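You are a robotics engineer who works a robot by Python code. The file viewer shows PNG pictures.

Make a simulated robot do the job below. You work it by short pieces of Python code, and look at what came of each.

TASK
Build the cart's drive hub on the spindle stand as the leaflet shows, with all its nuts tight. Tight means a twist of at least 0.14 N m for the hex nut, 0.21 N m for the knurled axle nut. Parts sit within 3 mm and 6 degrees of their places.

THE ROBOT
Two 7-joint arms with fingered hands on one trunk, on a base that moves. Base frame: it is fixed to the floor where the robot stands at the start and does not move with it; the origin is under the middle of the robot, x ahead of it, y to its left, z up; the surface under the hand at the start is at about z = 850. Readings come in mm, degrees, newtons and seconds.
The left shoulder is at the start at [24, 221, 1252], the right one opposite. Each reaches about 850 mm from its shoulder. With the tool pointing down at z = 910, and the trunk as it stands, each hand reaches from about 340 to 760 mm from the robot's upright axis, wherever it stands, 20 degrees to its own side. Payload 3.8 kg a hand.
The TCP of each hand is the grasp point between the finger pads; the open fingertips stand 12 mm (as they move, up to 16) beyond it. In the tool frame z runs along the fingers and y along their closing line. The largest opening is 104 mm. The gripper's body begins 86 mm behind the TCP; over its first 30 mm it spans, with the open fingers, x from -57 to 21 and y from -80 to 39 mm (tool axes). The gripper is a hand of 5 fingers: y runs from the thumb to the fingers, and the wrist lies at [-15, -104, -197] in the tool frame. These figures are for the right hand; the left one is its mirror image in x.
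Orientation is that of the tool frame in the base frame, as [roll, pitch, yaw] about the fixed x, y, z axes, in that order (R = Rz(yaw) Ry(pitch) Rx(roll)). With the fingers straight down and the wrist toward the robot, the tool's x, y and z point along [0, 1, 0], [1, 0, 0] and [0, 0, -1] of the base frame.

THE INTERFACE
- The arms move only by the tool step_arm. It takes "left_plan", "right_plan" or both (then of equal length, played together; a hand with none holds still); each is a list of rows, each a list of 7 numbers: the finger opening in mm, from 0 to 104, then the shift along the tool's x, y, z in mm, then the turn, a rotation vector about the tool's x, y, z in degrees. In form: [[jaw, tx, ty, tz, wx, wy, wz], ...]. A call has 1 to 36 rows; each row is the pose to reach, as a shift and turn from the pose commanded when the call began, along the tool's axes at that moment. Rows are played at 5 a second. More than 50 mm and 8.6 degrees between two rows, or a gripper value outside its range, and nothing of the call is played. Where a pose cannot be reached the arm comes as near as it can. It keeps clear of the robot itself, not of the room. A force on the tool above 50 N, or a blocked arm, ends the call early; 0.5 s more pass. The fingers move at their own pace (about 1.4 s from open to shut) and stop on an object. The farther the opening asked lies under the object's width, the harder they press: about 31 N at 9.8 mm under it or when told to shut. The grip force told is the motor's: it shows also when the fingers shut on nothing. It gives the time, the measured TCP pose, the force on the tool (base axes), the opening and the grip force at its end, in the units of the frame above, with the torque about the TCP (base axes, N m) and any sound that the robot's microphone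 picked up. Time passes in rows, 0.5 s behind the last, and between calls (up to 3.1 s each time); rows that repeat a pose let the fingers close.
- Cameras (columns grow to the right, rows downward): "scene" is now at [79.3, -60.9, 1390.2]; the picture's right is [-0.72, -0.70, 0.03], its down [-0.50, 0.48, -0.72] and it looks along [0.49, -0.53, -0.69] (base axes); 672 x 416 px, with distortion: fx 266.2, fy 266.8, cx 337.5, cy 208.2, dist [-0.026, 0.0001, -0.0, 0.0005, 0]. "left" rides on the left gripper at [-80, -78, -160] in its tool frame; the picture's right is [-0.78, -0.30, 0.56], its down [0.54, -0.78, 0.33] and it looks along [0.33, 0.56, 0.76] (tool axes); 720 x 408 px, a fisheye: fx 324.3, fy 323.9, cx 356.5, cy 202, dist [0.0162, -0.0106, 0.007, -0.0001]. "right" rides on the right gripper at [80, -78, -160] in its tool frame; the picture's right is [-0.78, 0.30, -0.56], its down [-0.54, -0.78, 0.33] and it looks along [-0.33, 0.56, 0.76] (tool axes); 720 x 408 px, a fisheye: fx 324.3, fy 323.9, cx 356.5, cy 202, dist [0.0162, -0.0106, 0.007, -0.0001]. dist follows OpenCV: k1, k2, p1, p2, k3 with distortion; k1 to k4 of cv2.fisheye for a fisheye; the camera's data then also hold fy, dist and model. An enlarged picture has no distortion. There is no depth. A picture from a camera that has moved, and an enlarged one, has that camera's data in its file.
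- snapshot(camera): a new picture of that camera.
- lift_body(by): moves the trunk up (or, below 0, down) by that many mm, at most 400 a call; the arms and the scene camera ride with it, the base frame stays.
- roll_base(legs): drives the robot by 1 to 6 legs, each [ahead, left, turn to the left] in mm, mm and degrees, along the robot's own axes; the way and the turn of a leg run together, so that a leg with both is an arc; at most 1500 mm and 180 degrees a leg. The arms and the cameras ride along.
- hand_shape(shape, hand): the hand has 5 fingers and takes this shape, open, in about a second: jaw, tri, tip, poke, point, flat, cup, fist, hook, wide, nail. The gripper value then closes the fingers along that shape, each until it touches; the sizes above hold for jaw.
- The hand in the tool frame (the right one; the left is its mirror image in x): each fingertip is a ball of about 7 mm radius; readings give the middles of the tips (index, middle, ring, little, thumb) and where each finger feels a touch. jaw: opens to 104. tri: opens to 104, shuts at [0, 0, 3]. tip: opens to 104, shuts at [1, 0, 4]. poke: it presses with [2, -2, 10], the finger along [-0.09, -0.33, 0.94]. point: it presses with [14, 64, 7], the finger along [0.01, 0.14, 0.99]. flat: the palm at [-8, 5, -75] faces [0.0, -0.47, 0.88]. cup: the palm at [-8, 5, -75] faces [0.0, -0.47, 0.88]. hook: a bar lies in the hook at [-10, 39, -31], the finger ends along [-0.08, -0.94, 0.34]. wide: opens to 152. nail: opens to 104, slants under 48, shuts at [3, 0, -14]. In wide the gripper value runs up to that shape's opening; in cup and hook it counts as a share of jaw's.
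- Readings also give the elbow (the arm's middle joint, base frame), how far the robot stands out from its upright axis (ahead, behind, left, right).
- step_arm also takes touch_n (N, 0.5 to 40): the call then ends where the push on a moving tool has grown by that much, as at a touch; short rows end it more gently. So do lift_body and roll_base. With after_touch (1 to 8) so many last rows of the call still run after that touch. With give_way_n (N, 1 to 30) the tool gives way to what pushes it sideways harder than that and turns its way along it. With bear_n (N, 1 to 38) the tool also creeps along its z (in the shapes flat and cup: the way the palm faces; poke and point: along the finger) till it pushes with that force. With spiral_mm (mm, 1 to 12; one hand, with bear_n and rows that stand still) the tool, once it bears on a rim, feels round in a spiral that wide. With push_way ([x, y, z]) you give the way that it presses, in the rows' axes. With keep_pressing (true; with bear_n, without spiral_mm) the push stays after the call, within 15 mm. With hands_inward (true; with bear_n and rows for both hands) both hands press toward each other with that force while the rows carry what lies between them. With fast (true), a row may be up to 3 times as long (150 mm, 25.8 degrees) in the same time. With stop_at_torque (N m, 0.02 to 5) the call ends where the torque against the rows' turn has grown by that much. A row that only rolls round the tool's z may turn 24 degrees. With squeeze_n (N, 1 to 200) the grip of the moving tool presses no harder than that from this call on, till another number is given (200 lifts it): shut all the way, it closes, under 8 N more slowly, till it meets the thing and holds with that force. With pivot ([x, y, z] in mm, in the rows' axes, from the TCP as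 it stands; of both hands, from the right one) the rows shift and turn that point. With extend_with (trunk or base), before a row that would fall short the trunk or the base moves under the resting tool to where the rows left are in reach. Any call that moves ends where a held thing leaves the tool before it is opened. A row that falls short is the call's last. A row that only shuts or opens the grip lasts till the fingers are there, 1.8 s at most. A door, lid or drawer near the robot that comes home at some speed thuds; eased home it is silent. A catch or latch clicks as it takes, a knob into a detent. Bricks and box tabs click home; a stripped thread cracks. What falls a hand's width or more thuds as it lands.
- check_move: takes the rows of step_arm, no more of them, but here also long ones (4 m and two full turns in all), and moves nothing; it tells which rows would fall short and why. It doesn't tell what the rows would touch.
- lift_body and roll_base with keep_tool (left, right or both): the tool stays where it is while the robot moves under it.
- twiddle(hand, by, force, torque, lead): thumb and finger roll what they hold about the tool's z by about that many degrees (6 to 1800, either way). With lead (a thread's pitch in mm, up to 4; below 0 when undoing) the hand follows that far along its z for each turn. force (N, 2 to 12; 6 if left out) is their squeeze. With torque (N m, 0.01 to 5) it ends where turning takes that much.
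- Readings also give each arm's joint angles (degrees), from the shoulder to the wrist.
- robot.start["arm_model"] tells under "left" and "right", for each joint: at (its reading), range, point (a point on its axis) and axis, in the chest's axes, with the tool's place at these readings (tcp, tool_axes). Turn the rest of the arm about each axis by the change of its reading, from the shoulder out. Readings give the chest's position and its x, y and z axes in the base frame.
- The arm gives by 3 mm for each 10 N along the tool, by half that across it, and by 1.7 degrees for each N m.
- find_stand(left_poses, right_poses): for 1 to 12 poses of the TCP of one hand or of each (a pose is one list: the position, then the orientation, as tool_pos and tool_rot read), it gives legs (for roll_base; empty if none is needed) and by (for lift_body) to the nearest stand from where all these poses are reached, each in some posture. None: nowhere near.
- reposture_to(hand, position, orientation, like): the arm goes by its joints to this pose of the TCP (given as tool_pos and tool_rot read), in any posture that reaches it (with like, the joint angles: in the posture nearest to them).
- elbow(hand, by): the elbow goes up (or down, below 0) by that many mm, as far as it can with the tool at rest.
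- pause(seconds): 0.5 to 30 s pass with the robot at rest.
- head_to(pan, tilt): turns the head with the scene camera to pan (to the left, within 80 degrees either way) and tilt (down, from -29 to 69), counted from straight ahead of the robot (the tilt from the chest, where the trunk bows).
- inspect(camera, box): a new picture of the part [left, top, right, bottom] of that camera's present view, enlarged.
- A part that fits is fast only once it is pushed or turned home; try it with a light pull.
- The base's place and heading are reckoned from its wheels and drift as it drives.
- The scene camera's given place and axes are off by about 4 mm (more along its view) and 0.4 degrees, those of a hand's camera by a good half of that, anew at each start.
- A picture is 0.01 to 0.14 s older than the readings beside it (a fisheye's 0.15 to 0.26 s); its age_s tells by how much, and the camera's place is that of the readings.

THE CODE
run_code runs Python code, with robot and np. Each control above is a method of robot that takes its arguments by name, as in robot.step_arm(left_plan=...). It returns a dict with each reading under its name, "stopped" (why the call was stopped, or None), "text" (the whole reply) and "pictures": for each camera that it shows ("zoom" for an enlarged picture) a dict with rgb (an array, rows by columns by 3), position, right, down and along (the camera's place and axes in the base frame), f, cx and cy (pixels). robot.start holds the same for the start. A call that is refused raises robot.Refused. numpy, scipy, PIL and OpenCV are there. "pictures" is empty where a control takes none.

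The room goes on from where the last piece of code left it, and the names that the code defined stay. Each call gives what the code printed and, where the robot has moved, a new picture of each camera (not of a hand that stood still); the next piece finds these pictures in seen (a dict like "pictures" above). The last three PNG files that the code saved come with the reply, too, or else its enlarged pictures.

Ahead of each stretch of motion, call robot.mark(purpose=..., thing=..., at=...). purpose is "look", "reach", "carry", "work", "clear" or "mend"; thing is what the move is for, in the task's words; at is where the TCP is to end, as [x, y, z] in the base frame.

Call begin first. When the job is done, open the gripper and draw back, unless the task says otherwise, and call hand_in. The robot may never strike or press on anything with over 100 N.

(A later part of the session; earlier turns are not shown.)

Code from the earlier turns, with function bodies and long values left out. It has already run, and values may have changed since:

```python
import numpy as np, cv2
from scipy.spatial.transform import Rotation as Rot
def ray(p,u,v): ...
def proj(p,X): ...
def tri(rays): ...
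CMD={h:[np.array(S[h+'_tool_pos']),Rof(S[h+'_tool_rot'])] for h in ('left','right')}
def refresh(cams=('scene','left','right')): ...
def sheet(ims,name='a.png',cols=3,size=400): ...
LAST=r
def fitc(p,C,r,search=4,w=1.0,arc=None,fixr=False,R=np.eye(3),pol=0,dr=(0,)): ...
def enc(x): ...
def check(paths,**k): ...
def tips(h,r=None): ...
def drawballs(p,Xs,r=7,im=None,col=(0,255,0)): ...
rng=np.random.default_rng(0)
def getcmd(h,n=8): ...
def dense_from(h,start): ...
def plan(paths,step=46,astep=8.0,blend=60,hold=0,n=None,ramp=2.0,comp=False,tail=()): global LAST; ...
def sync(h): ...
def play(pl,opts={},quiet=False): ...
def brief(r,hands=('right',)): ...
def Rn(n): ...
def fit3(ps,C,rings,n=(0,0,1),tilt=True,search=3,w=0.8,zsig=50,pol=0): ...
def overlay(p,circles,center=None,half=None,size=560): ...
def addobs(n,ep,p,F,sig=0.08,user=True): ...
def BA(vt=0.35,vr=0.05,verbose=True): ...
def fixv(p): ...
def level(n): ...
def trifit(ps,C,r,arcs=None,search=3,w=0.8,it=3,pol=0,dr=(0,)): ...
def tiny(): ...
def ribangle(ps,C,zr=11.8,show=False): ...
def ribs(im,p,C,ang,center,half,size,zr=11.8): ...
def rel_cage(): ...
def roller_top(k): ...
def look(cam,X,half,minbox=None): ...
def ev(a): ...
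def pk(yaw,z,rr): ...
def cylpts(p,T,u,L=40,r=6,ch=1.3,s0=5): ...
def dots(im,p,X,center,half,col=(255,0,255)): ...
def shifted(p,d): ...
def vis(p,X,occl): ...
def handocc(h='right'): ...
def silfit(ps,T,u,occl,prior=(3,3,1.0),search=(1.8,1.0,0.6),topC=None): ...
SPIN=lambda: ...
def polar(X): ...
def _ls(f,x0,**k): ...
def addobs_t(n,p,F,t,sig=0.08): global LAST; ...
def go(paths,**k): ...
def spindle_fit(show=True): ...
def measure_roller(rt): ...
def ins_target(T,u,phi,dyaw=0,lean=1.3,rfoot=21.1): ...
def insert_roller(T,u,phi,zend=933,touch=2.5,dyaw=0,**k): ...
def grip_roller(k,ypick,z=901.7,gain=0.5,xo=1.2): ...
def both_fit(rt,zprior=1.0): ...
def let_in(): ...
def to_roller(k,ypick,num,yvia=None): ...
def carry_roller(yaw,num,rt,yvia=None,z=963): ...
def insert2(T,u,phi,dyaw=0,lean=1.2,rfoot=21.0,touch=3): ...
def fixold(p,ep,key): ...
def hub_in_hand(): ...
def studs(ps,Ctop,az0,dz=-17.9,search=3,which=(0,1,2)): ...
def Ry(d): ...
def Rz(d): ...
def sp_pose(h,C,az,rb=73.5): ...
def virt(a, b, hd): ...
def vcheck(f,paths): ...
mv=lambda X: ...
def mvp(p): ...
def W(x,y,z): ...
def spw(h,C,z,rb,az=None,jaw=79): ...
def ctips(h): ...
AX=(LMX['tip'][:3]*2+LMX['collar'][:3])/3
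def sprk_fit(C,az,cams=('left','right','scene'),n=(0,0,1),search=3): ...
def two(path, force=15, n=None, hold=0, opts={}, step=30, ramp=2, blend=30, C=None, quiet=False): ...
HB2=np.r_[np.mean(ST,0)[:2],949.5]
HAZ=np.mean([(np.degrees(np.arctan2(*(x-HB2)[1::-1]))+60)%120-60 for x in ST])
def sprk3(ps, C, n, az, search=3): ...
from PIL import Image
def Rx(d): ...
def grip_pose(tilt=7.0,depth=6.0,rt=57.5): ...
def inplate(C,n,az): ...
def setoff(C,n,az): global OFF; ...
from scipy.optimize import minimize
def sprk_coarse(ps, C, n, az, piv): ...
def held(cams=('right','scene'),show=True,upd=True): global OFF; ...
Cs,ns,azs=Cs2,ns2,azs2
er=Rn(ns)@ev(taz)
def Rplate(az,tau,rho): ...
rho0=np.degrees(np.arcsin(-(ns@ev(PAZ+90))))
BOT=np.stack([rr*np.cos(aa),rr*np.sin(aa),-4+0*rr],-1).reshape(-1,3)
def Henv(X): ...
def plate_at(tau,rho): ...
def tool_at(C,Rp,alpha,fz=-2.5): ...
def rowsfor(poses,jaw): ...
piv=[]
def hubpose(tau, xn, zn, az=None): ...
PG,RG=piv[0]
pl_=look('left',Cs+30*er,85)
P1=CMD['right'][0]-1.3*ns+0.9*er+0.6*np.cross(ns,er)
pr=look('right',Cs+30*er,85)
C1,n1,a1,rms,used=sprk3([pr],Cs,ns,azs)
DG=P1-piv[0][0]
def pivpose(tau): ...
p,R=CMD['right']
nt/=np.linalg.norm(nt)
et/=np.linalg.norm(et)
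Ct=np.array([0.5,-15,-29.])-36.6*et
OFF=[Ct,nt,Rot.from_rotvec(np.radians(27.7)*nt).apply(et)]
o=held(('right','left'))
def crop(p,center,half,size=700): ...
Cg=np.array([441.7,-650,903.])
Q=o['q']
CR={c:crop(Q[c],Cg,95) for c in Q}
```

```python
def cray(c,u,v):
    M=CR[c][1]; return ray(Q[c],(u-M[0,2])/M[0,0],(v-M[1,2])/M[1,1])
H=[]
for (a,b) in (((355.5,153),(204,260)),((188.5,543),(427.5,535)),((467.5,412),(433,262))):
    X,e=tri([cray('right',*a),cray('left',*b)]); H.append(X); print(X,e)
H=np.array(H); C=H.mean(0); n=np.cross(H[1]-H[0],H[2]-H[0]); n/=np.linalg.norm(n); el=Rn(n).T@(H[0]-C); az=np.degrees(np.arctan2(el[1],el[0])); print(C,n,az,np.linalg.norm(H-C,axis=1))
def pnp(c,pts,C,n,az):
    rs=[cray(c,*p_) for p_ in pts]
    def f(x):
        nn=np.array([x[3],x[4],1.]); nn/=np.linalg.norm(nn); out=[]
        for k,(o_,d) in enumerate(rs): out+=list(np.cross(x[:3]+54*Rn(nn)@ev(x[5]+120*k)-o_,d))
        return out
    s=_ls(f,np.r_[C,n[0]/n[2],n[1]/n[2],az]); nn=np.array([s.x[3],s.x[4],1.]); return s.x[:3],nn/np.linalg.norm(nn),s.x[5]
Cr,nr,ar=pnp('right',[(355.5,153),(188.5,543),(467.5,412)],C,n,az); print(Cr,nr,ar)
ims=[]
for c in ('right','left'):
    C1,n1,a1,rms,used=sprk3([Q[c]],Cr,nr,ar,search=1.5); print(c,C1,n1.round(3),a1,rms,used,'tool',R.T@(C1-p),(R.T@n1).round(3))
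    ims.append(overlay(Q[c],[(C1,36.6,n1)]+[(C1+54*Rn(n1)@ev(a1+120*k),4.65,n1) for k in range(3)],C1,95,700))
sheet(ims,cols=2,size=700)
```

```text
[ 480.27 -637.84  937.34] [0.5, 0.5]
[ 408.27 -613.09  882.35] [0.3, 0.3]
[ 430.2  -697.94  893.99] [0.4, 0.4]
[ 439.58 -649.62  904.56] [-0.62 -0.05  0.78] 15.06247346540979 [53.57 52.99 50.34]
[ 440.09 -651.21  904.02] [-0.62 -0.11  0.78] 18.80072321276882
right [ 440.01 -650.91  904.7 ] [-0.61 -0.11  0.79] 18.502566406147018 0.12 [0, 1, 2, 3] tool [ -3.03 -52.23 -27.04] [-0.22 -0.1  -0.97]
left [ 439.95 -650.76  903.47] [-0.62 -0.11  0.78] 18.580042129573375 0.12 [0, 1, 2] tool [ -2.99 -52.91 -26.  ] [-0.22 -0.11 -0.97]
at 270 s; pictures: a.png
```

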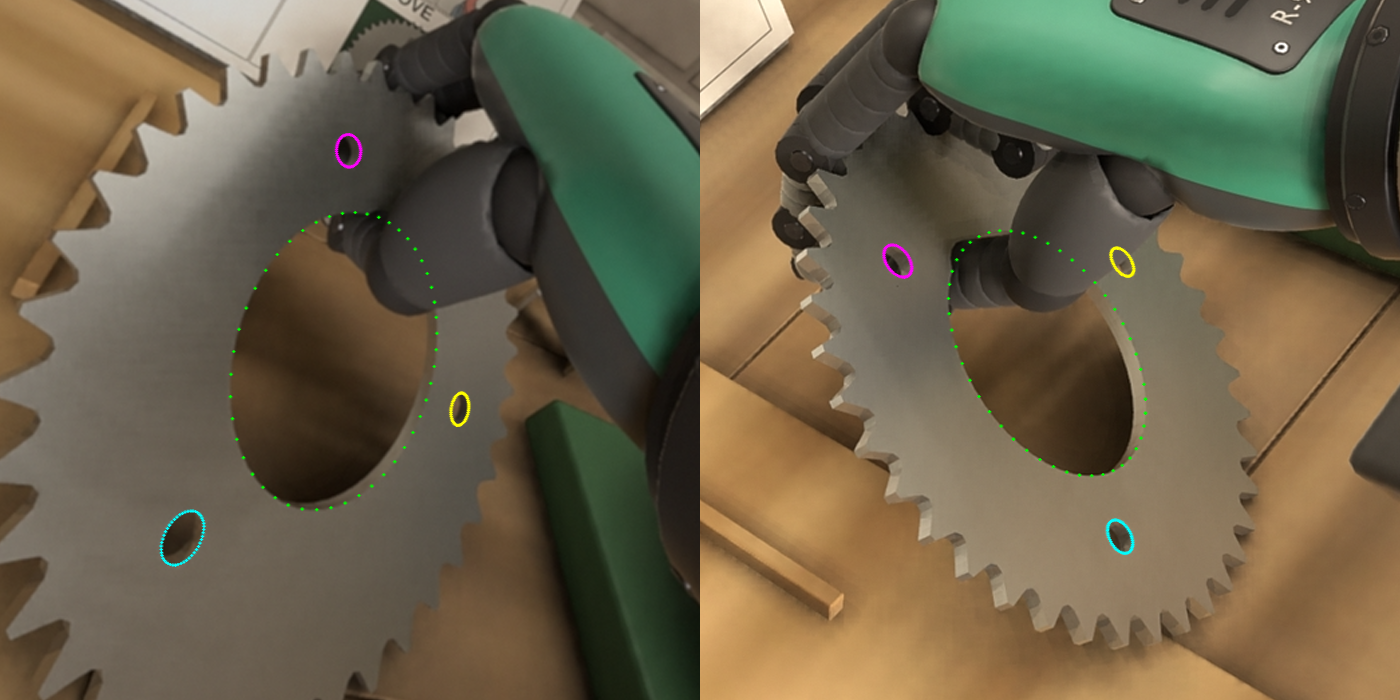

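```python
C1,n1,a1,rms,used=sprk3([Q['right']],Cr,nr,ar,search=1.5); setoff(C1,n1,a1); print(OFF)
for nm,a,b in (('MCP',(412,272),(350,268)),('thenar',(465,225),(392,215)),('CMC',(535,200),(448,180)),('index PIP disc',(393,72),(106,158))):
    X,e=tri([cray('right',*a),cray('left',*b)]); print(nm,R.T@(X-p),e)
o_,d=cray('right',343,232); ol=R.T@(o_-p); dl=R.T@d; print('IP disc at x=8.5',ol+dl*(8.5-ol[0])/dl[0])
for nm,uv,x in (('index DIP',(100,227),17),('index PIP',(106,158),18)):
    o_,d=cray('left',*uv); ol=R.T@(o_-p); dl=R.T@d; print(nm,ol+dl*(x-ol[0])/dl[0])
# the same at opening 52 from the left picture taken before shutting
print(pl_['position'])
```

```text
[array([ -3.03, -52.23, -27.04]), array([-0.22, -0.1 , -0.97]), array([ 0.48,  0.85, -0.2 ])]
MCP [  2.18 -33.78 -49.  ] [0.3, 0.3]
thenar [ 10.79 -29.47 -76.9 ] [0.2, 0.2]
CMC [ 15.67 -30.6  -99.35] [0.6, 0.6]
index PIP disc [ 17.59  30.54 -31.16] [0.5, 0.5]
IP disc at x=8.5 [  8.5  -21.   -17.98]
index DIP [17.   19.6  -9.33]
index PIP [ 18.    30.33 -30.87]
[ 414.87 -377.7  1202.2 ]
at 270 s; pictures: none, as the robot has not moved
```

```python
def inhand():
    Ct,nt,et=OFF; u=np.array([0.9,-14.6,-27.8])-Ct; u-=nt*(u@nt); u/=np.linalg.norm(u)
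    Pt=np.stack([u,np.cross(nt,u),nt],1); a=np.degrees(np.arctan2(et@Pt[:,1],et@Pt[:,0])); return Ct,Pt,a
Ct,Pt,ah=inhand(); print('hole 0 from pinch',ah)
HAZP=-15.5-ah
def tool_for(C,Rp):
    Ct,Pt,_=inhand(); R=Rp@Pt.T; return C-R@Ct,R
CA,RpA=hubpose(26,-33.5,945); pA,RA=tool_for(CA,RpA); print('A',pA,Rot.from_matrix(RA).as_euler('xyz',degrees=True))
p0,R0=CMD['right']
from scipy.spatial.transform import Slerp
def rmix(Ra,Rb,s): return Slerp([0,1],Rot.from_matrix([Ra,Rb]))(s).as_matrix()
up=1025-CA[2]; pre=pA+[0,0,up]
paths={'right':[(p0+[0,0,45],rmix(R0,RA,0.15),0),(np.r_[(0.65*p0+0.35*pre)[:2],pre[2]],rmix(R0,RA,0.5),0),(pre,RA,0)]}
pl,_=plan(paths,step=22,astep=4,ramp=3)
for rw in pl['right_plan']:
    pp=p0+R0@rw[1:4]; RR=R0@Rot.from_rotvec(np.radians(rw[4:7])).as_matrix(); X=pp+RR@Ct+BOT@(RR@Pt).T; d=np.hypot(*(X[:,:2]-HB2[:2]).T)
    print(pp.round(0),'low %.0f'%X[:,2].min(),'over hub %.0f'%(X[d<70,2].min() if (d<70).any() else 0))
check(paths,step=22,astep=4,ramp=3)
```

```text
hole 0 from pinch 24.75567695041742
A [ 380.73 -891.98  956.9 ] [159.81   9.21  39.92]
[ 497. -665.  910.] low 854 over hub 0
[ 497. -665.  920.] low 866 over hub 0
[ 497. -666.  937.] low 885 over hub 0
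[ 492. -676.  955.] low 905 over hub 0
[ 485. -689.  970.] low 922 over hub 0
[ 477. -703.  983.] low 937 over hub 0
[ 470. -719.  995.] low 950 over hub 0
[ 461. -735. 1004.] low 961 over hub 0
[ 452. -753. 1011.] low 970 over hub 989
[ 443. -771. 1015.] low 976 over hub 988
[ 433. -790. 1017.] low 980 over hub 988
[ 424. -808. 1017.] low 981 over hub 988
[ 414. -827. 1017.] low 983 over hub 988
[ 405. -846. 1017.] low 984 over hub 988
[ 395. -864. 1017.] low 984 over hub 989
[ 387. -880. 1017.] low 985 over hub 989
[ 382. -889. 1017.] low 985 over hub 988
[ 381. -892. 1017.] low 985 over hub 988
18 rows: every row is in reach
at 270 s; pictures: scene
```

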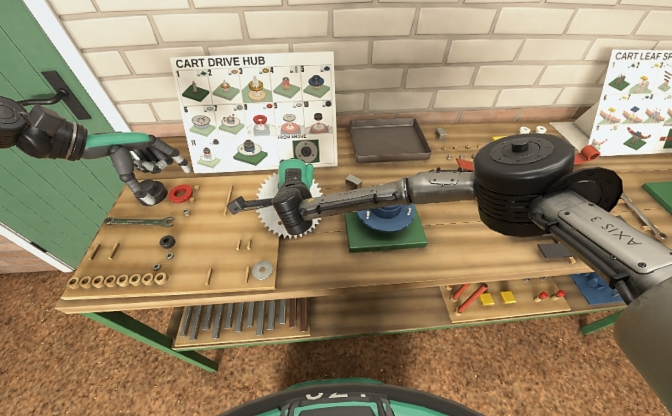

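```python
pre=pA+[0,0,up+8]
paths={'right':[(p0+[0,0,45],rmix(R0,RA,0.15),0),(np.r_[(0.65*p0+0.35*pre)[:2],pre[2]],rmix(R0,RA,0.5),0),(pre,RA,0)]}
robot.mark(purpose='carry',thing='sprocket',at=[float(v) for v in pre])
r=go(paths,step=22,astep=4,ramp=3,hold=3)
print(np.array(LAST['right_fingertips']))
OFFb=[x.copy() for x in OFF]
o=held(('right','left','scene'),upd=False)
```

```text
t=274.9 stopped=None
 right pos [382.6, -892.3, 1025.8] rot [159.5, 9.5, 39.9] F [0.7, -0.9, -4.3] M [-0.15, -0.18, -0.04] gap 1.8 grip 30.7 q [90, 35, -101, 108, 31, -101, 100]
 left_mean force: [-0.07, 0.25, -0.14] | right_mean force: [1.87, -1.14, -4.23] | right_touch: [-, [-9.6, 4.3, -3.9], [-25.2, 20.2, -34.1], -, [4.7, -1.9, -18.5]]
  meas-cmd [ 1.87 -0.32  0.54] cmd [ 380.73 -891.98 1025.26] rows 21
  meas-target [ 1.87 -0.32  0.54]
[[ 10.4   2.7   2.3]
 [-10.6   0.8  -1.4]
 [-25.6  -5.1 -66.8]
 [-37.3  -5.  -70. ]
 [ -0.1   2.9  -0.2]]
right C [ 350.98 -852.78 1044.21] n [-0.183, 0.143, 0.973] az -16.84 0.11 [0] | tool C [ -0.72 -39.55 -34.87] n [-0.204, 0.116, -0.972]
left fail need at least one array to concatenate
scene C [ 346.89 -852.57 1038.59] n [-0.154, 0.146, 0.977] az -19.41 0.15 [0, 1] | tool C [ -2.79 -44.24 -30.18] n [-0.181, 0.134, -0.974]
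at 275 s; pictures: scene, right, a.png
```

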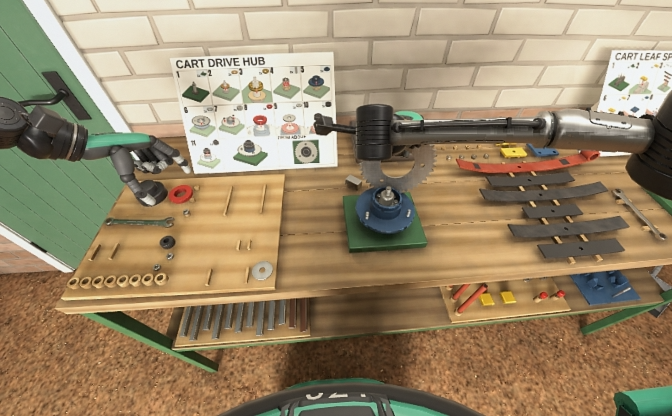

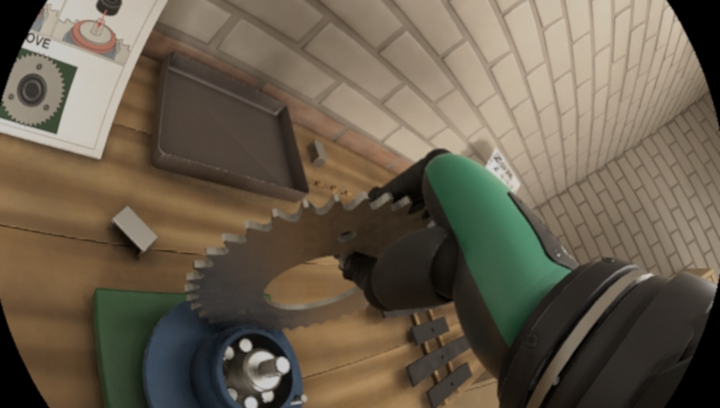

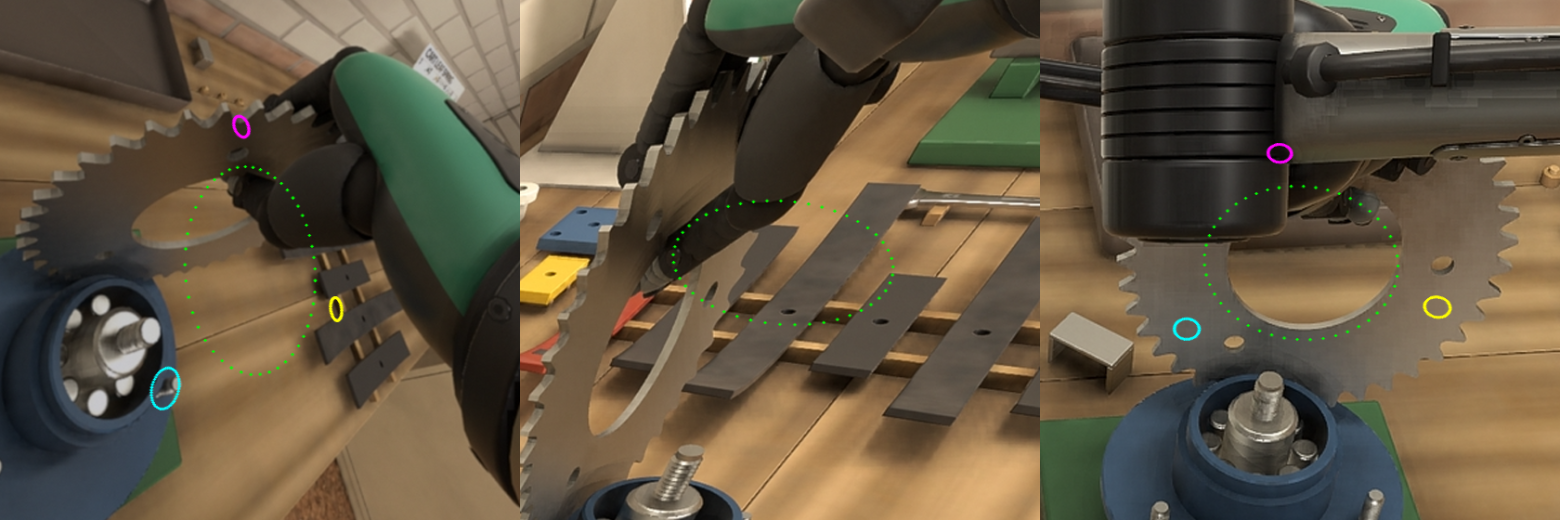

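```python
Cg=np.array([375,-880,1005.])
Q={c:look(c,Cg,125) for c in ('right','left','scene')}; CR={c:crop(Q[c],Cg,105) for c in Q}
sheet([CR['right'][0],CR['left'][0],CR['scene'][0]],cols=3,size=700)
```

```text
at 275 s; pictures: none, as the robot has not moved
```

```python
for c in CR: Image.fromarray((255*(CR[c][0]/255.)**0.8).astype(np.uint8)).save(c+'_c.png')
```

```text
at 275 s; pictures: right_c.png, left_c.png, scene_c.png
```

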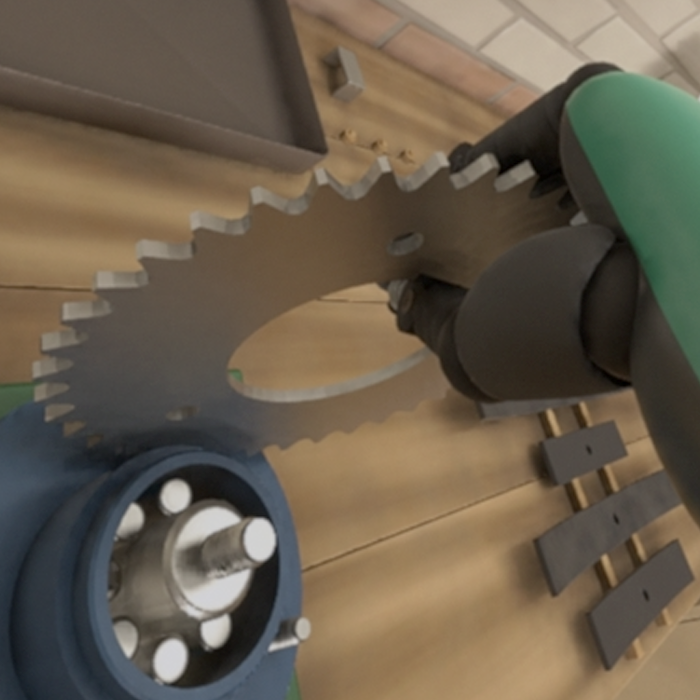

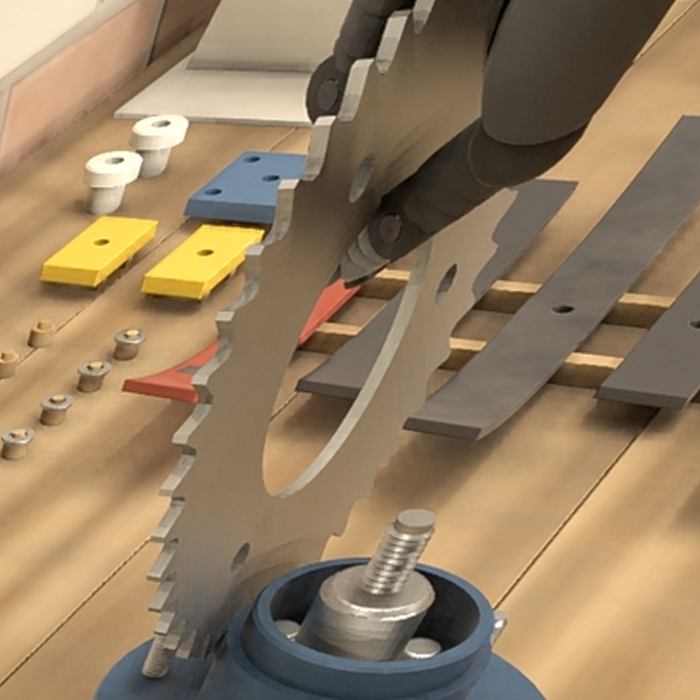

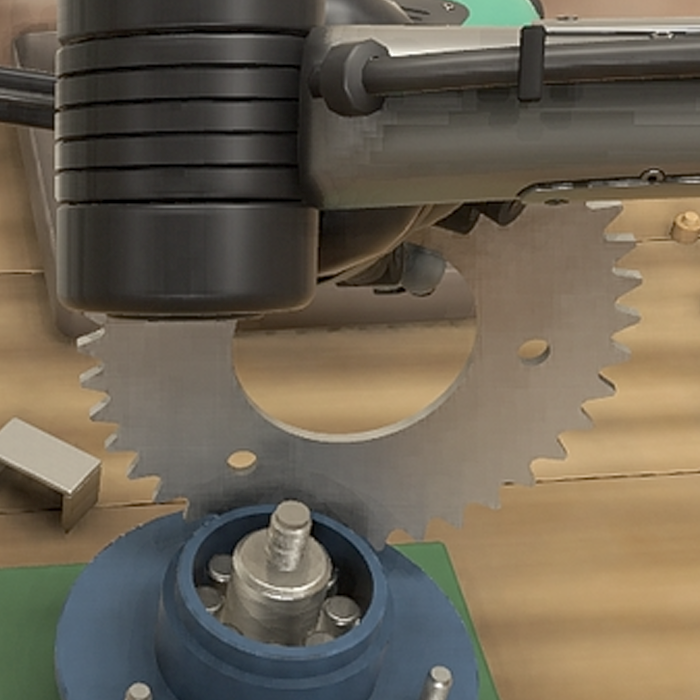

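```python
H=[]
for rs in ([cray('right',405,244),cray('left',361,179)],[cray('right',182,414),cray('left',240,557),cray('scene',242,462)],[cray('left',446,282),cray('scene',534,352)]):
    X,e=tri(rs); H.append(X); print(X,e)
H=np.array(H); C=H.mean(0); n=np.cross(H[1]-H[0],H[2]-H[0]); n/=np.linalg.norm(n); print(C,n,np.linalg.norm(H-C,axis=1))
p,R=CMD['right']
def sprkfit(ps,C,Rp,search=1.5):
    # general attitude: Rp = plate axes (x toward hole 0, z the top normal)
    x=np.zeros(6)
    def geo(x):
        R_=Rot.from_rotvec(x[3:]/50).as_matrix()@Rp; c=C+x[:3]; return R_,[(c,36.59)]+[(c+54*R_@ev(120*k),4.65) for k in range(3)]
    for it in range(3):
        R_,cs=geo(x); D=[]
        for p_ in ps:
            for i,(c,r_) in enumerate(cs):
                try: F=fitc(p_,c,r_,search=search if it==0 else 0.8,fixr=True,R=R_,pol=0,w=0.8)
                except Exception: F=None
                if F and F['inl']>0.4: D.append((i,p_['position'],F['E'][F['ok']][::1 if i==0 else 3]-p_['position']))
        def f(x):
            R_,cs=geo(x); nn=R_[:,2]; out=[]
            for i,o_,d in D:
                c,r_=cs[i]; X=o_+d*(((c-o_)@nn)/(d@nn))[:,None]; out.append(np.linalg.norm(X-c,axis=1)-r_)
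            return np.concatenate(out)
        s_=_ls(f,x,loss='cauchy',f_scale=0.3); x=s_.x
    R_,cs=geo(x); return cs[0][0],R_,round(float(np.sqrt(np.mean(s_.fun**2))),2),[d[0] for d in D]
e0=(H[0]-C); e0-=n*(e0@n); e0/=np.linalg.norm(e0); Rp=np.stack([e0,np.cross(n,e0),n],1)
Ch,Rh,rms,used=sprkfit(list(Q.values()),C,Rp); print(Ch,Rh.round(3),rms,used); print('in tool',R.T@(Ch-p),(R.T@Rh).round(2))
X=Ch+BOT@Rh.T; k=X[:,2].argmin(); print('lowest',X[k],X[k][:2]-HB2[:2])
Xt=X+4*Rh[:,2]; d=np.hypot(*(Xt[:,:2]-HB2[:2]).T); 
for lo,hi in ((900,939.5),(939.5,949.5)):
    m=(Xt[:,2]>lo)&(Xt[:,2]<hi); print(lo,hi,'min r',d[m].min() if m.any() else None)
def sprk_ov(p_,C,Rp,half=100,size=520): return overlay(p_,[(C,36.6,Rp[:,2])]+[(C+54*Rp@ev(120*k),4.65,Rp[:,2]) for k in range(3)],C,half,size)
qs=look('scene',np.r_[HB2[:2],935],80)
F=fitc(qs,np.r_[HB2[:2],949.5],27.8,search=2,fixr=True); print('hub top',F['C'],F['inl']); studs(qs,np.r_[HB2[:2],949.5],HAZ,which=(1,2),search=8)
sheet([sprk_ov(Q[c],Ch,Rh) for c in Q],size=520)
```

```text
[ 391.26 -862.81 1050.12] [0.4, 0.4]
[ 381.91 -853.42  959.68] [0.8, 0.5, 1.1]
[ 354.33 -931.31 1003.53] [1.0, 1.0]
[ 375.83 -882.51 1004.44] [-0.91  0.4   0.14] [52.08 53.74 53.33]
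[ 375.73 -881.05 1005.33] [[ 0.29  0.3  -0.91]
 [ 0.4   0.83  0.4 ]
 [ 0.87 -0.47  0.12]] 0.72 [0, 1, 2, 1, 2, 3, 0, 2, 3]
in tool [  6.33 -17.5   13.99] [[ 0.33  0.83 -0.46]
 [ 0.21 -0.54 -0.82]
 [-0.92  0.17 -0.35]]
lowest [ 370.35 -878.01  922.96] [ 26.66 -28.09]
900 939.5 min r 31.88899580310725
939.5 949.5 min r 33.82494721391225
hub top [ 342.14 -848.89  949.5 ] 0.8333333333333334
stud 1 [ 330.06 -796.16  931.6 ] r 53.87 az -15.78 inl 0.98
stud 2 [ 302.51 -885.54  931.6 ] r 55.18 az -377.66 inl 0.94
at 275 s; pictures: a.png
```

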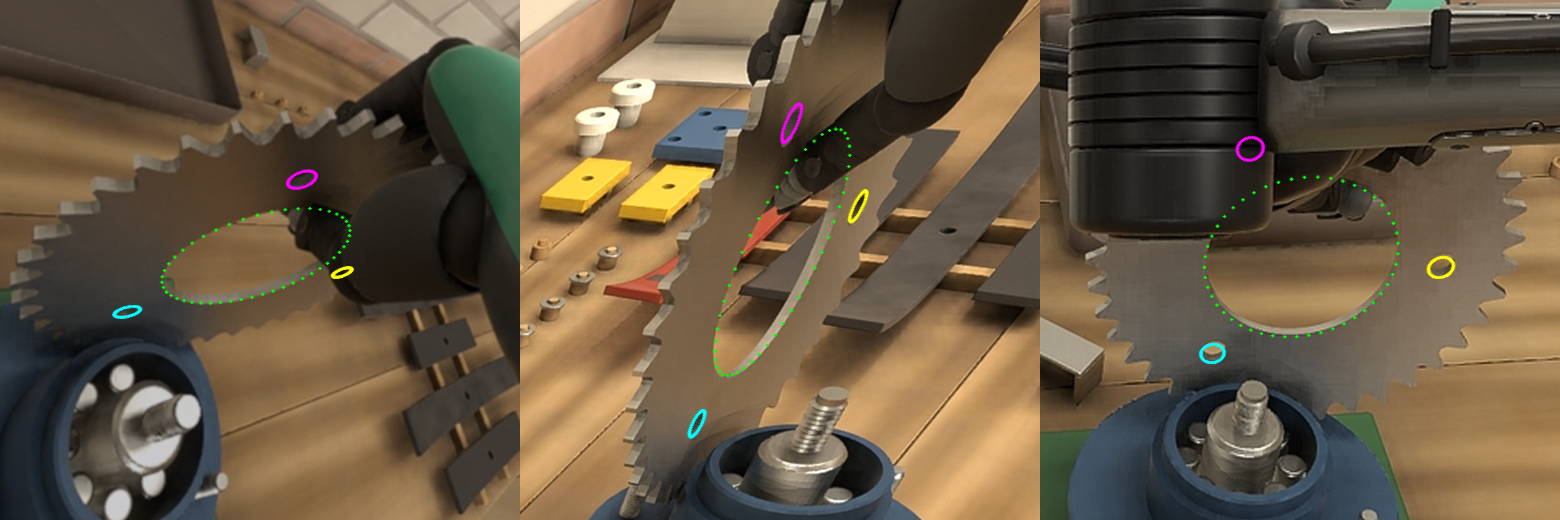

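```python
p0,R0=CMD['right']; eo=ev(-30)
paths={'right':[(p0+[0,0,15]+2*eo,R0,0),(p0+[0,0,40]+18*eo,R0,0),(p0+[0,0,66]+18*eo,R0,0)]}
ok=check(paths,step=12,ramp=2,blend=10)
if ok:
    robot.mark(purpose='mend',thing='sprocket that swung down in the hand',at=[float(v) for v in paths['right'][-1][0]])
    r=go(paths,step=12,ramp=2,blend=10,hold=4)
    print(np.array(LAST['right_fingertips']))
    refresh(); Cg=CMD['right'][0]+[-10,8,-20]
    Q={c:look(c,Cg,135) for c in ('right','left','scene')}; CR={c:crop(Q[c],Cg,115) for c in Q}
    for c in CR: Image.fromarray((255*(CR[c][0]/255.)**0.8).astype(np.uint8)).save(c+'_c.png')
```

```text
8 rows: every row is in reach
t=278.2 stopped=None
 right pos [396.5, -901.5, 1091.9] rot [159.9, 9.6, 40.1] F [0.4, 0.0, -4.7] M [-0.07, 0.01, 0.04] gap 1.7 grip 31.3 q [96, 36, -97, 106, 36, -102, 93]
 left_mean force: [-0.11, -0.11, -0.03] | right_mean force: [-0.05, -0.09, -4.14] | right_touch: [[6.9, 19.3, -57.2], [-11.4, 26.6, -50.8], [-25.1, 21.6, -33.7], -, [4.2, -2.0, -19.1]]
  meas-cmd [ 0.18 -0.52  0.64] cmd [ 396.32 -900.98 1091.26] rows 12
  meas-target [ 0.18 -0.52  0.64]
[[  6.8   0.6   0.8]
 [ -9.8   0.   -1.4]
 [-25.6  -5.1 -66.8]
 [-37.3  -5.  -70. ]
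 [  0.5   3.2  -1.1]]
Traceback (most recent call last):
  File "code136", line 10, in <module>
    Q={c:look(c,Cg,135) for c in ('right','left','scene')}; CR={c:crop(Q[c],Cg,115) for c in Q}
                                                                  ~~~~^^^^^^^^^^^^^
  File "code128", line 3, in crop
    uv=proj(p,center)[0]; h=half*p['f']/((np.array(center)-p['position'])@p['along']); sc=size/(2*h)
       ~~~~^^^^^^^^^^
  File "code5", line 19, in proj
    X=np.atleast_2d(np.array(X,float)); c=(X-p['position'])@camR(p); f=p['f']; fy=p.get('fy',f); m=p.get('model')
                                             ~^^^^^^^^^^^^
TypeError: 'NoneType' object is not subscriptable
at 278 s; pictures: scene, right, 1194_zoom.png, 1195_zoom.png
```

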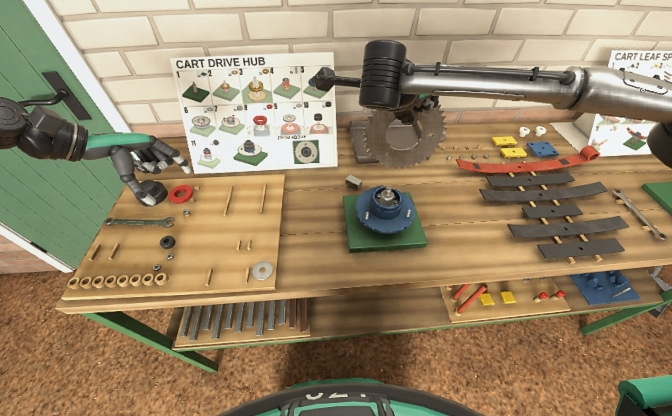

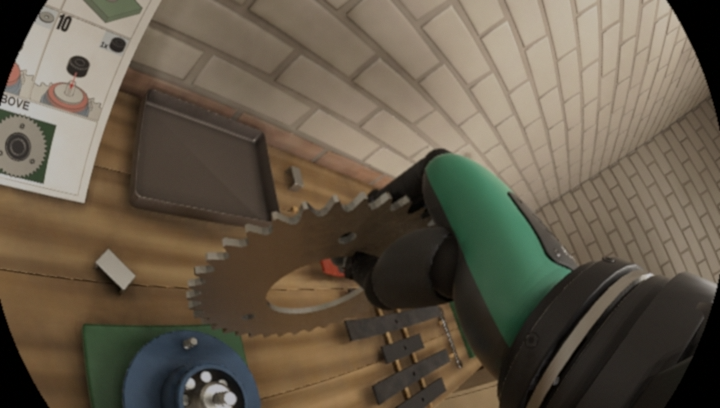

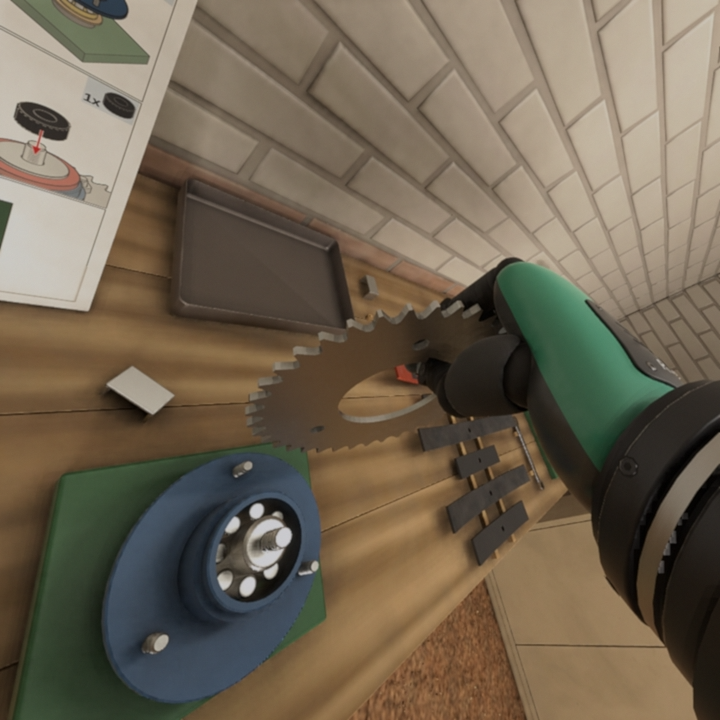

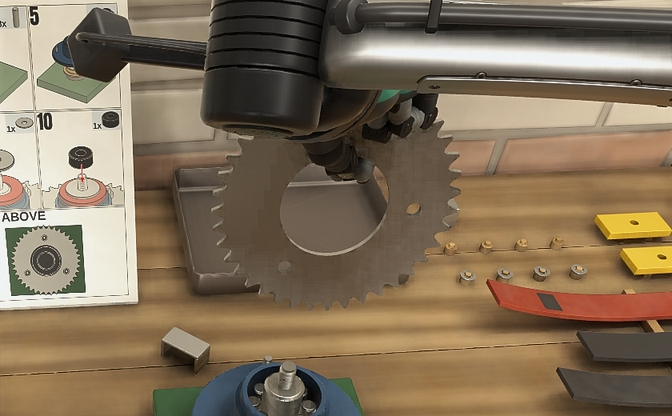

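```python
pp,RR=CMD['right']; Cpred=pp+RR@(R.T@(Ch-p)); Rpred=RR@R.T@Rh
Q={c:look(c,Cpred,100) for c in ('right','scene')}
def sprk_coarse2(ps,C,Rp,piv):
    G=[]
    for p_ in ps:
        g=cv2.GaussianBlur(p_['rgb'].astype(np.float32),(0,0),2.0); G.append(np.hypot(cv2.Sobel(g,-1,1,0),cv2.Sobel(g,-1,0,1)).sum(2))
    a=np.linspace(0,2*np.pi,60,endpoint=False); U=np.stack([np.cos(a),np.sin(a),0*a],1)
    def geo(x):
        Qr=Rot.from_rotvec(np.radians(x[:3])).as_matrix(); return piv+Qr@(C-piv)+x[3:6],Qr@Rp
    def score(x):
        c,R_=geo(x); s=0; cs=[(c,36.6,1.0)]+[(c+54*R_@ev(120*k),4.65,0.4) for k in range(3)]
        for p_,g in zip(ps,G):
            for cc,r_,w in cs:
                uv=proj(p_,cc+r_*U@R_.T).astype(np.float32); s+=w*np.mean(np.sqrt(cv2.remap(g,uv[:,0][None],uv[:,1][None],cv2.INTER_LINEAR)))
        return -s
    best=sorted([(score(x),i,x) for i,x in enumerate(np.c_[rng.uniform(-6,6,(400,3)),rng.uniform(-2,2,(400,3))])])[:5]
    x=min([minimize(score,b[2],method='Powell',options=dict(xtol=0.05,maxiter=4)) for b in best],key=lambda s:s.fun).x
    return geo(x)
C2,R2=sprk_coarse2(list(Q.values()),Cpred,Rpred,pp+RR@[4,-2,-19])
C2,R2,rms,used=sprkfit(list(Q.values()),C2,R2); print(C2,R2.round(3),rms,used); print('in tool',RR.T@(C2-pp),(RR.T@R2).round(2))
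X=C2+BOT@R2.T; k=X[:,2].argmin(); print('lowest',X[k],X[k][:2]-HB2[:2])
for nm,t in zip(('index','middle','ring','thumb'),([6.9,19.3,-57.2],[-11.4,26.6,-50.8],[-25.1,21.6,-33.7],[4.2,-2.0,-19.1])):
    v=R2.T@(pp+RR@t-C2); print(nm,'r %.1f ang %.0f h %.1f'%(np.hypot(*v[:2]),np.degrees(np.arctan2(v[1],v[0])),v[2]))
print('top of plate angle',np.degrees(np.arctan2(R2[2,1],R2[2,0])),'tilt',np.degrees(np.arccos(R2[2,2])),'normal az',np.degrees(np.arctan2(R2[1,2],R2[0,2])))
sheet([sprk_ov(Q[c],C2,R2,size=600) for c in Q],size=600,cols=2)
```

```text
[ 388.71 -890.92 1072.13] [[ 0.32  0.28 -0.9 ]
 [ 0.41  0.82  0.41]
 [ 0.85 -0.5   0.15]] 0.44 [0, 1, 2, 0, 1, 2, 3]
in tool [  3.67 -18.31  13.28] [[ 0.37  0.81 -0.45]
 [ 0.22 -0.55 -0.81]
 [-0.9   0.2  -0.38]]
lowest [ 380.92 -887.92  989.96] [ 37.23 -38.  ]
index r 79.8 ang -24 h -5.0
middle r 79.5 ang -38 h -5.1
ring r 68.0 ang -53 h -1.4
thumb r 36.2 ang -24 h -1.1
top of plate angle -30.312796215448188 tilt 81.43199942514958 normal az 155.83657547460214
at 278 s; pictures: a.png
```

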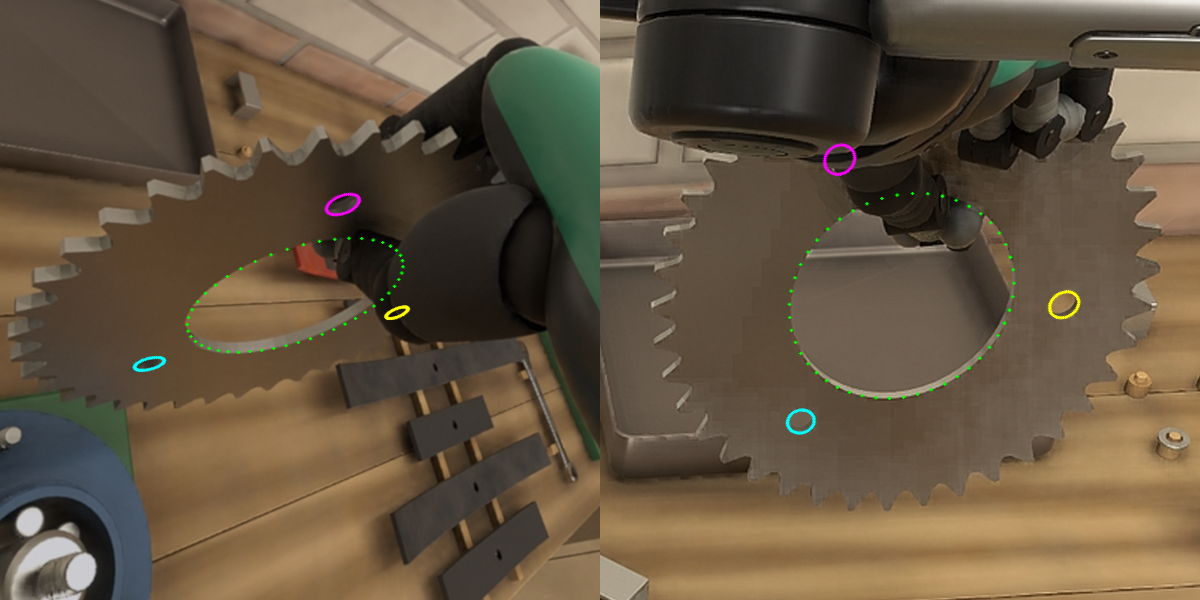

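```python
HUB0=np.r_[AX[:2]*0.5+HB2[:2]*0.5,0]
RD=CMD['right'][1].copy()
def hookpose(x,z,hk,az,lat=0,R_=None):
    R_=RD if R_ is None else R_
    return HUB0+x*ev(az)+lat*ev(az+90)+[0,0,z]-R_@np.array(hk),R_
hk0=[4.2,-2,-19.1]
CT2=RR.T@(C2-pp); PT2=RR.T@R2
pS,_=hookpose(-26,1053,hk0,-28)
p0=CMD['right'][0]
paths={'right':[(np.r_[pS[:2],p0[2]],RD,0),(pS,RD,0)]}
pl,_=plan(paths,step=20,ramp=2,blend=18)
def hubgap(X):
    d=np.hypot(*(X[:,:2]-HUB0[:2]).T); g=np.full(len(X),99.)
    for r_,z_ in ((6,977),(15,956.7),(31.5,949.5),(35.75,939.5),(68,911.6)): g=np.minimum(g,np.where((d<r_)&(X[:,2]<z_),np.maximum(d-r_,X[:,2]-z_),np.hypot(np.maximum(d-r_,0),np.maximum(X[:,2]-z_,0))))
    for k in range(3):
        c=HUB0+54*ev(-16.3+120*k); dd=np.hypot(*(X[:,:2]-c[:2]).T); g=np.minimum(g,np.hypot(np.maximum(dd-4,0),np.maximum(X[:,2]-931.6,0)))
    return g.min()
for rw in pl['right_plan']:
    q_=p0+RD@rw[1:4]; X=q_+RD@CT2+BOT@(RD@PT2).T; print(q_.round(0),'low %.0f gap %.1f'%(X[:,2].min(),hubgap(X)))
check(paths,step=20,ramp=2,blend=18)
```

```text
[ 393. -898. 1091.] low 990 gap 42.5
[ 382. -891. 1091.] low 990 gap 30.5
[ 368. -881. 1091.] low 990 gap 16.8
[ 353. -871. 1091.] low 990 gap 13.0
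[ 339. -861. 1091.] low 990 gap 18.4
[ 325. -851. 1088.] low 986 gap 30.8
[ 321. -848. 1072.] low 970 gap 22.8
[ 321. -848. 1054.] low 953 gap 9.8
[ 321. -848. 1041.] low 940 gap 5.0
[ 321. -848. 1037.] low 935 gap 4.4
10 rows: every row is in reach
at 278 s; pictures: scene
```

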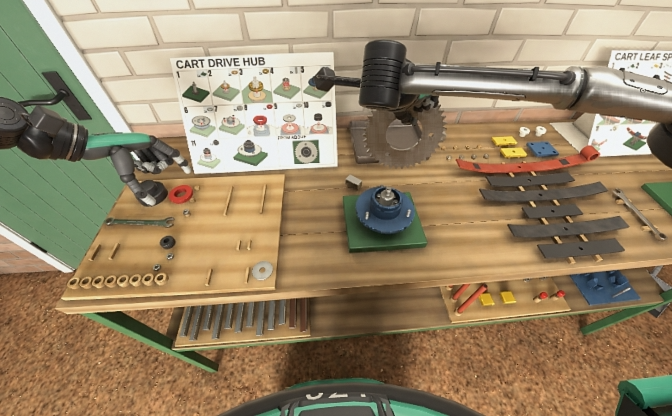

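```python
robot.mark(purpose='carry',thing='sprocket',at=[float(v) for v in pS])
r=go(paths,step=20,ramp=2,blend=18)
def hk_at(tau): 
    s=np.clip((81-tau)/(81-26),0,1); return np.array(hk0)*(1-s)+s*np.array([0.9,-14.6,-27.8])
wp=[hookpose(-16,1051,hk_at(80),-29)[0],hookpose(-4,1047,hk_at(74),-30)[0],hookpose(8,1041,hk_at(66),-31)[0],hookpose(17.5,1034,hk_at(60),-32)[0]]
robot.mark(purpose='carry',thing='sprocket, laid over the hub',at=[float(v) for v in wp[-1]])
r=go({'right':[(w,RD,0) for w in wp]},step=5,ramp=1,blend=5,hold=2,opts=dict(squeeze_n=12,touch_n=12))
print(np.array(LAST['right_fingertips']))
refresh(); Cg=CMD['right'][0]+[-25,15,-15]
Q={c:look(c,Cg,115) for c in ('right','left','scene')}; CR={c:crop(Q[c],Cg,105) for c in Q if Q[c] is not None}
for c in CR: Image.fromarray((255*(CR[c][0]/255.)**0.8).astype(np.uint8)).save(c+'_c.png')
```

```text
t=280.7 stopped=None
 right pos [321.1, -848.3, 1035.8] rot [159.9, 9.6, 40.1] F [1.6, 0.6, -4.9] M [-0.02, -0.03, 0.04] gap 1.7 grip 31.1 q [99, 33, -109, 120, 40, -108, 113]
 right_touch: [[6.9, 18.8, -56.4], [-12.4, 26.6, -50.3], [-25.2, 21.7, -33.8], -, [4.3, -3.0, -19.7]]
  meas-cmd [ 0.42 -0.43 -0.86] cmd [ 320.68 -847.87 1036.66] rows 10
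  meas-target [ 0.42 -0.43 -0.86]
t=283.7 stopped=None
 right pos [359.9, -873.1, 1018.0] rot [160.5, 9.8, 40.5] F [-5.5, -0.3, -1.4] M [0.03, 0.47, 0.26] gap 4.5 grip 11.8 q [98, 32, -112, 111, 38, -100, 109]
 left_mean force: [0.15, -0.01, -0.04] | right_mean force: [-5.71, 0.48, -0.75] | right_touch: [[8.3, 21.6, -56.6], [-7.6, 28.0, -47.6], [-24.0, 20.8, -31.4], -, [4.2, -12.2, -26.0]]
  meas-cmd [-2.99 -0.06  1.98] cmd [ 362.89 -873.04 1016.02] rows 14
  meas-target [-2.99 -0.06  1.98]
[[  8.6   2.7   1.6]
 [ -9.   -0.1  -1.9]
 [-25.6  -5.1 -66.8]
 [-37.3  -5.  -70. ]
 [  1.2  -1.8   0. ]]
at 284 s; pictures: scene, right, right_c.png, left_c.png, scene_c.png
```

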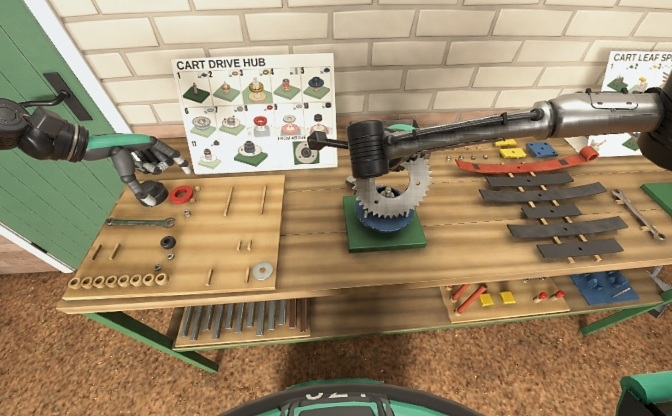

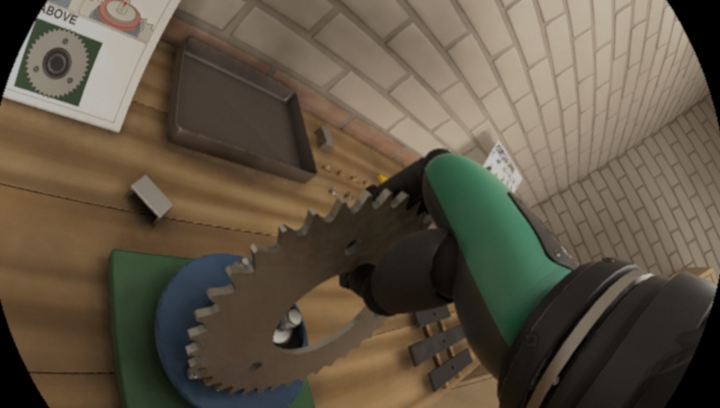

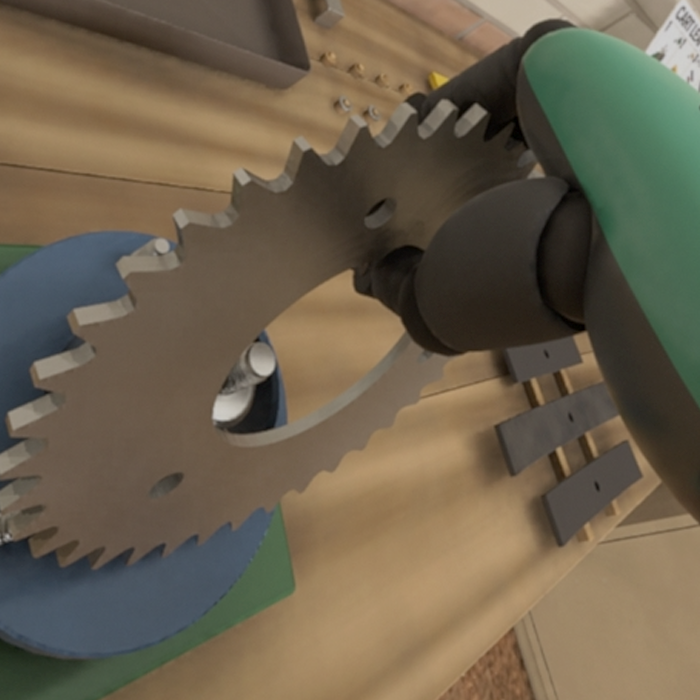

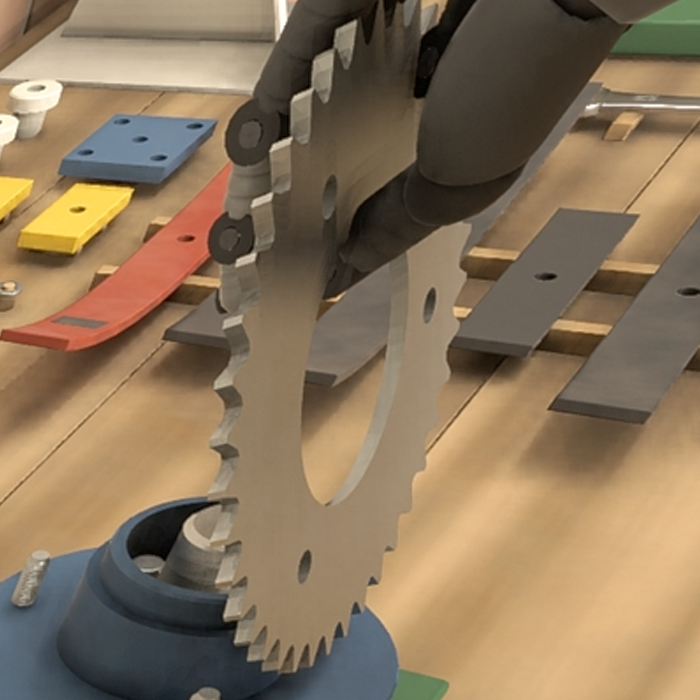

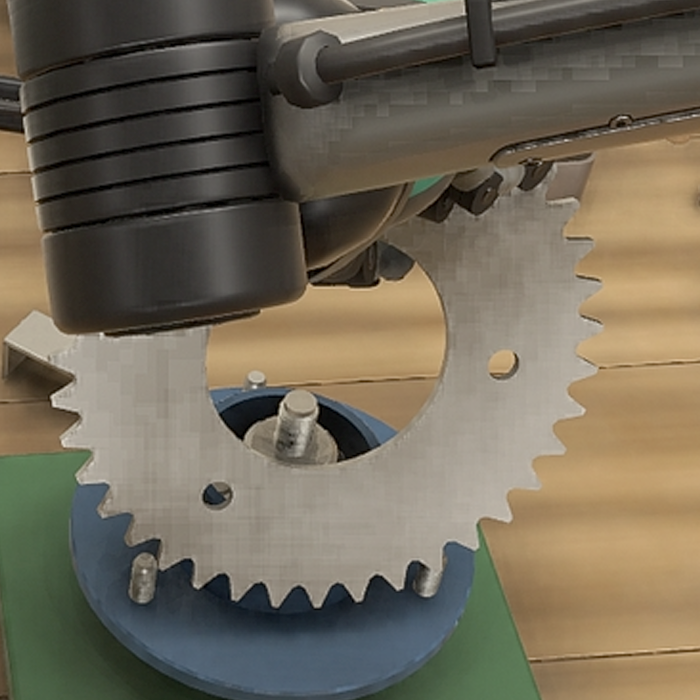

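```python
def pick3(picks):
    H=np.array([tri([cray(*a) for a in pk])[0] for pk in picks]); C=H.mean(0); n=np.cross(H[1]-H[0],H[2]-H[0]); n/=np.linalg.norm(n)
    e0=(H[0]-C); e0-=n*(e0@n); e0/=np.linalg.norm(e0); return C,np.stack([e0,np.cross(n,e0),n],1)
C,Rp=pick3([[('right',379,213),('left',330,197)],[('right',167,485),('left',304,567),('scene',217,495)],[('left',430,305),('scene',504,364)]])
def report(C2,R2,touch=None):
    pp,RR=CMD['right']; n=R2[:,2]; az=np.degrees(np.arctan2(n[1],n[0])); print('C',C2,'rel hub',C2-HUB0,'tilt %.1f normal az %.1f'%(np.degrees(np.arccos(n[2])),az),'top ang %.1f'%np.degrees(np.arctan2(R2[2,1],R2[2,0])))
    L=level(n) if n[2]>0.999 else Rot.from_rotvec(np.cross(n,[0,0,1.])/np.linalg.norm(np.cross(n,[0,0,1.]))*np.arccos(n[2])).as_matrix(); e=L@R2[:,0]; print(' hole 0 azimuth when levelled %.1f'%np.degrees(np.arctan2(e[1],e[0])))
    print(' in tool',RR.T@(C2-pp),(RR.T@n).round(2))
    d=np.array([0,0,-1.])+n*n[2]; d/=np.linalg.norm(d)+1e-9
    print(' low hole edge',C2-4*n+36.6*d-HUB0,'high hole edge',C2-4*n-36.6*d-HUB0,'low rim',C2-4*n+83*d-HUB0)
C2,R2,rms,used=sprkfit(list(Q.values()),C,Rp); print(rms,used); report(C2,R2)
qs=look('scene',np.r_[HB2[:2],935],85); studs(qs,np.r_[HB2[:2],949.5],HAZ,search=10)
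F=fitc(qs,np.r_[HB2[:2],911.6],67.5,search=3,arc=(100,230)); print('flange',F['C'],F['r'],F['inl'])
sheet([sprk_ov(Q[c],C2,R2) for c in Q],size=520)
```

```text
0.94 [0, 1, 2, 0, 1, 2, 3, 0, 1, 2, 3]
C [ 338.53 -848.8  1003.55] rel hub [  -4.97    0.35 1003.55] tilt 65.0 normal az 161.2 top ang -25.9
 hole 0 azimuth when levelled 7.1
 in tool [ -1.09 -36.54   0.21] [-0.53 -0.61 -0.59]
 low hole edge [-16.18   4.17 968.69] high hole edge [  13.11   -5.81 1035.03] low rim [-34.74  10.49 926.63]
stud 0 [ 396.   -867.06  931.6 ] r 55.92 az -19.52 inl 0.95
stud 1 [ 328.52 -806.94  931.6 ] r 44.00 az -10.37 inl 0.50
stud 2 [ 304.17 -897.    931.6 ] r 62.41 az -368.83 inl 0.53
flange [ 341.84 -846.4   911.6 ] 67.35890094786103 0.91
at 284 s; pictures: a.png
```

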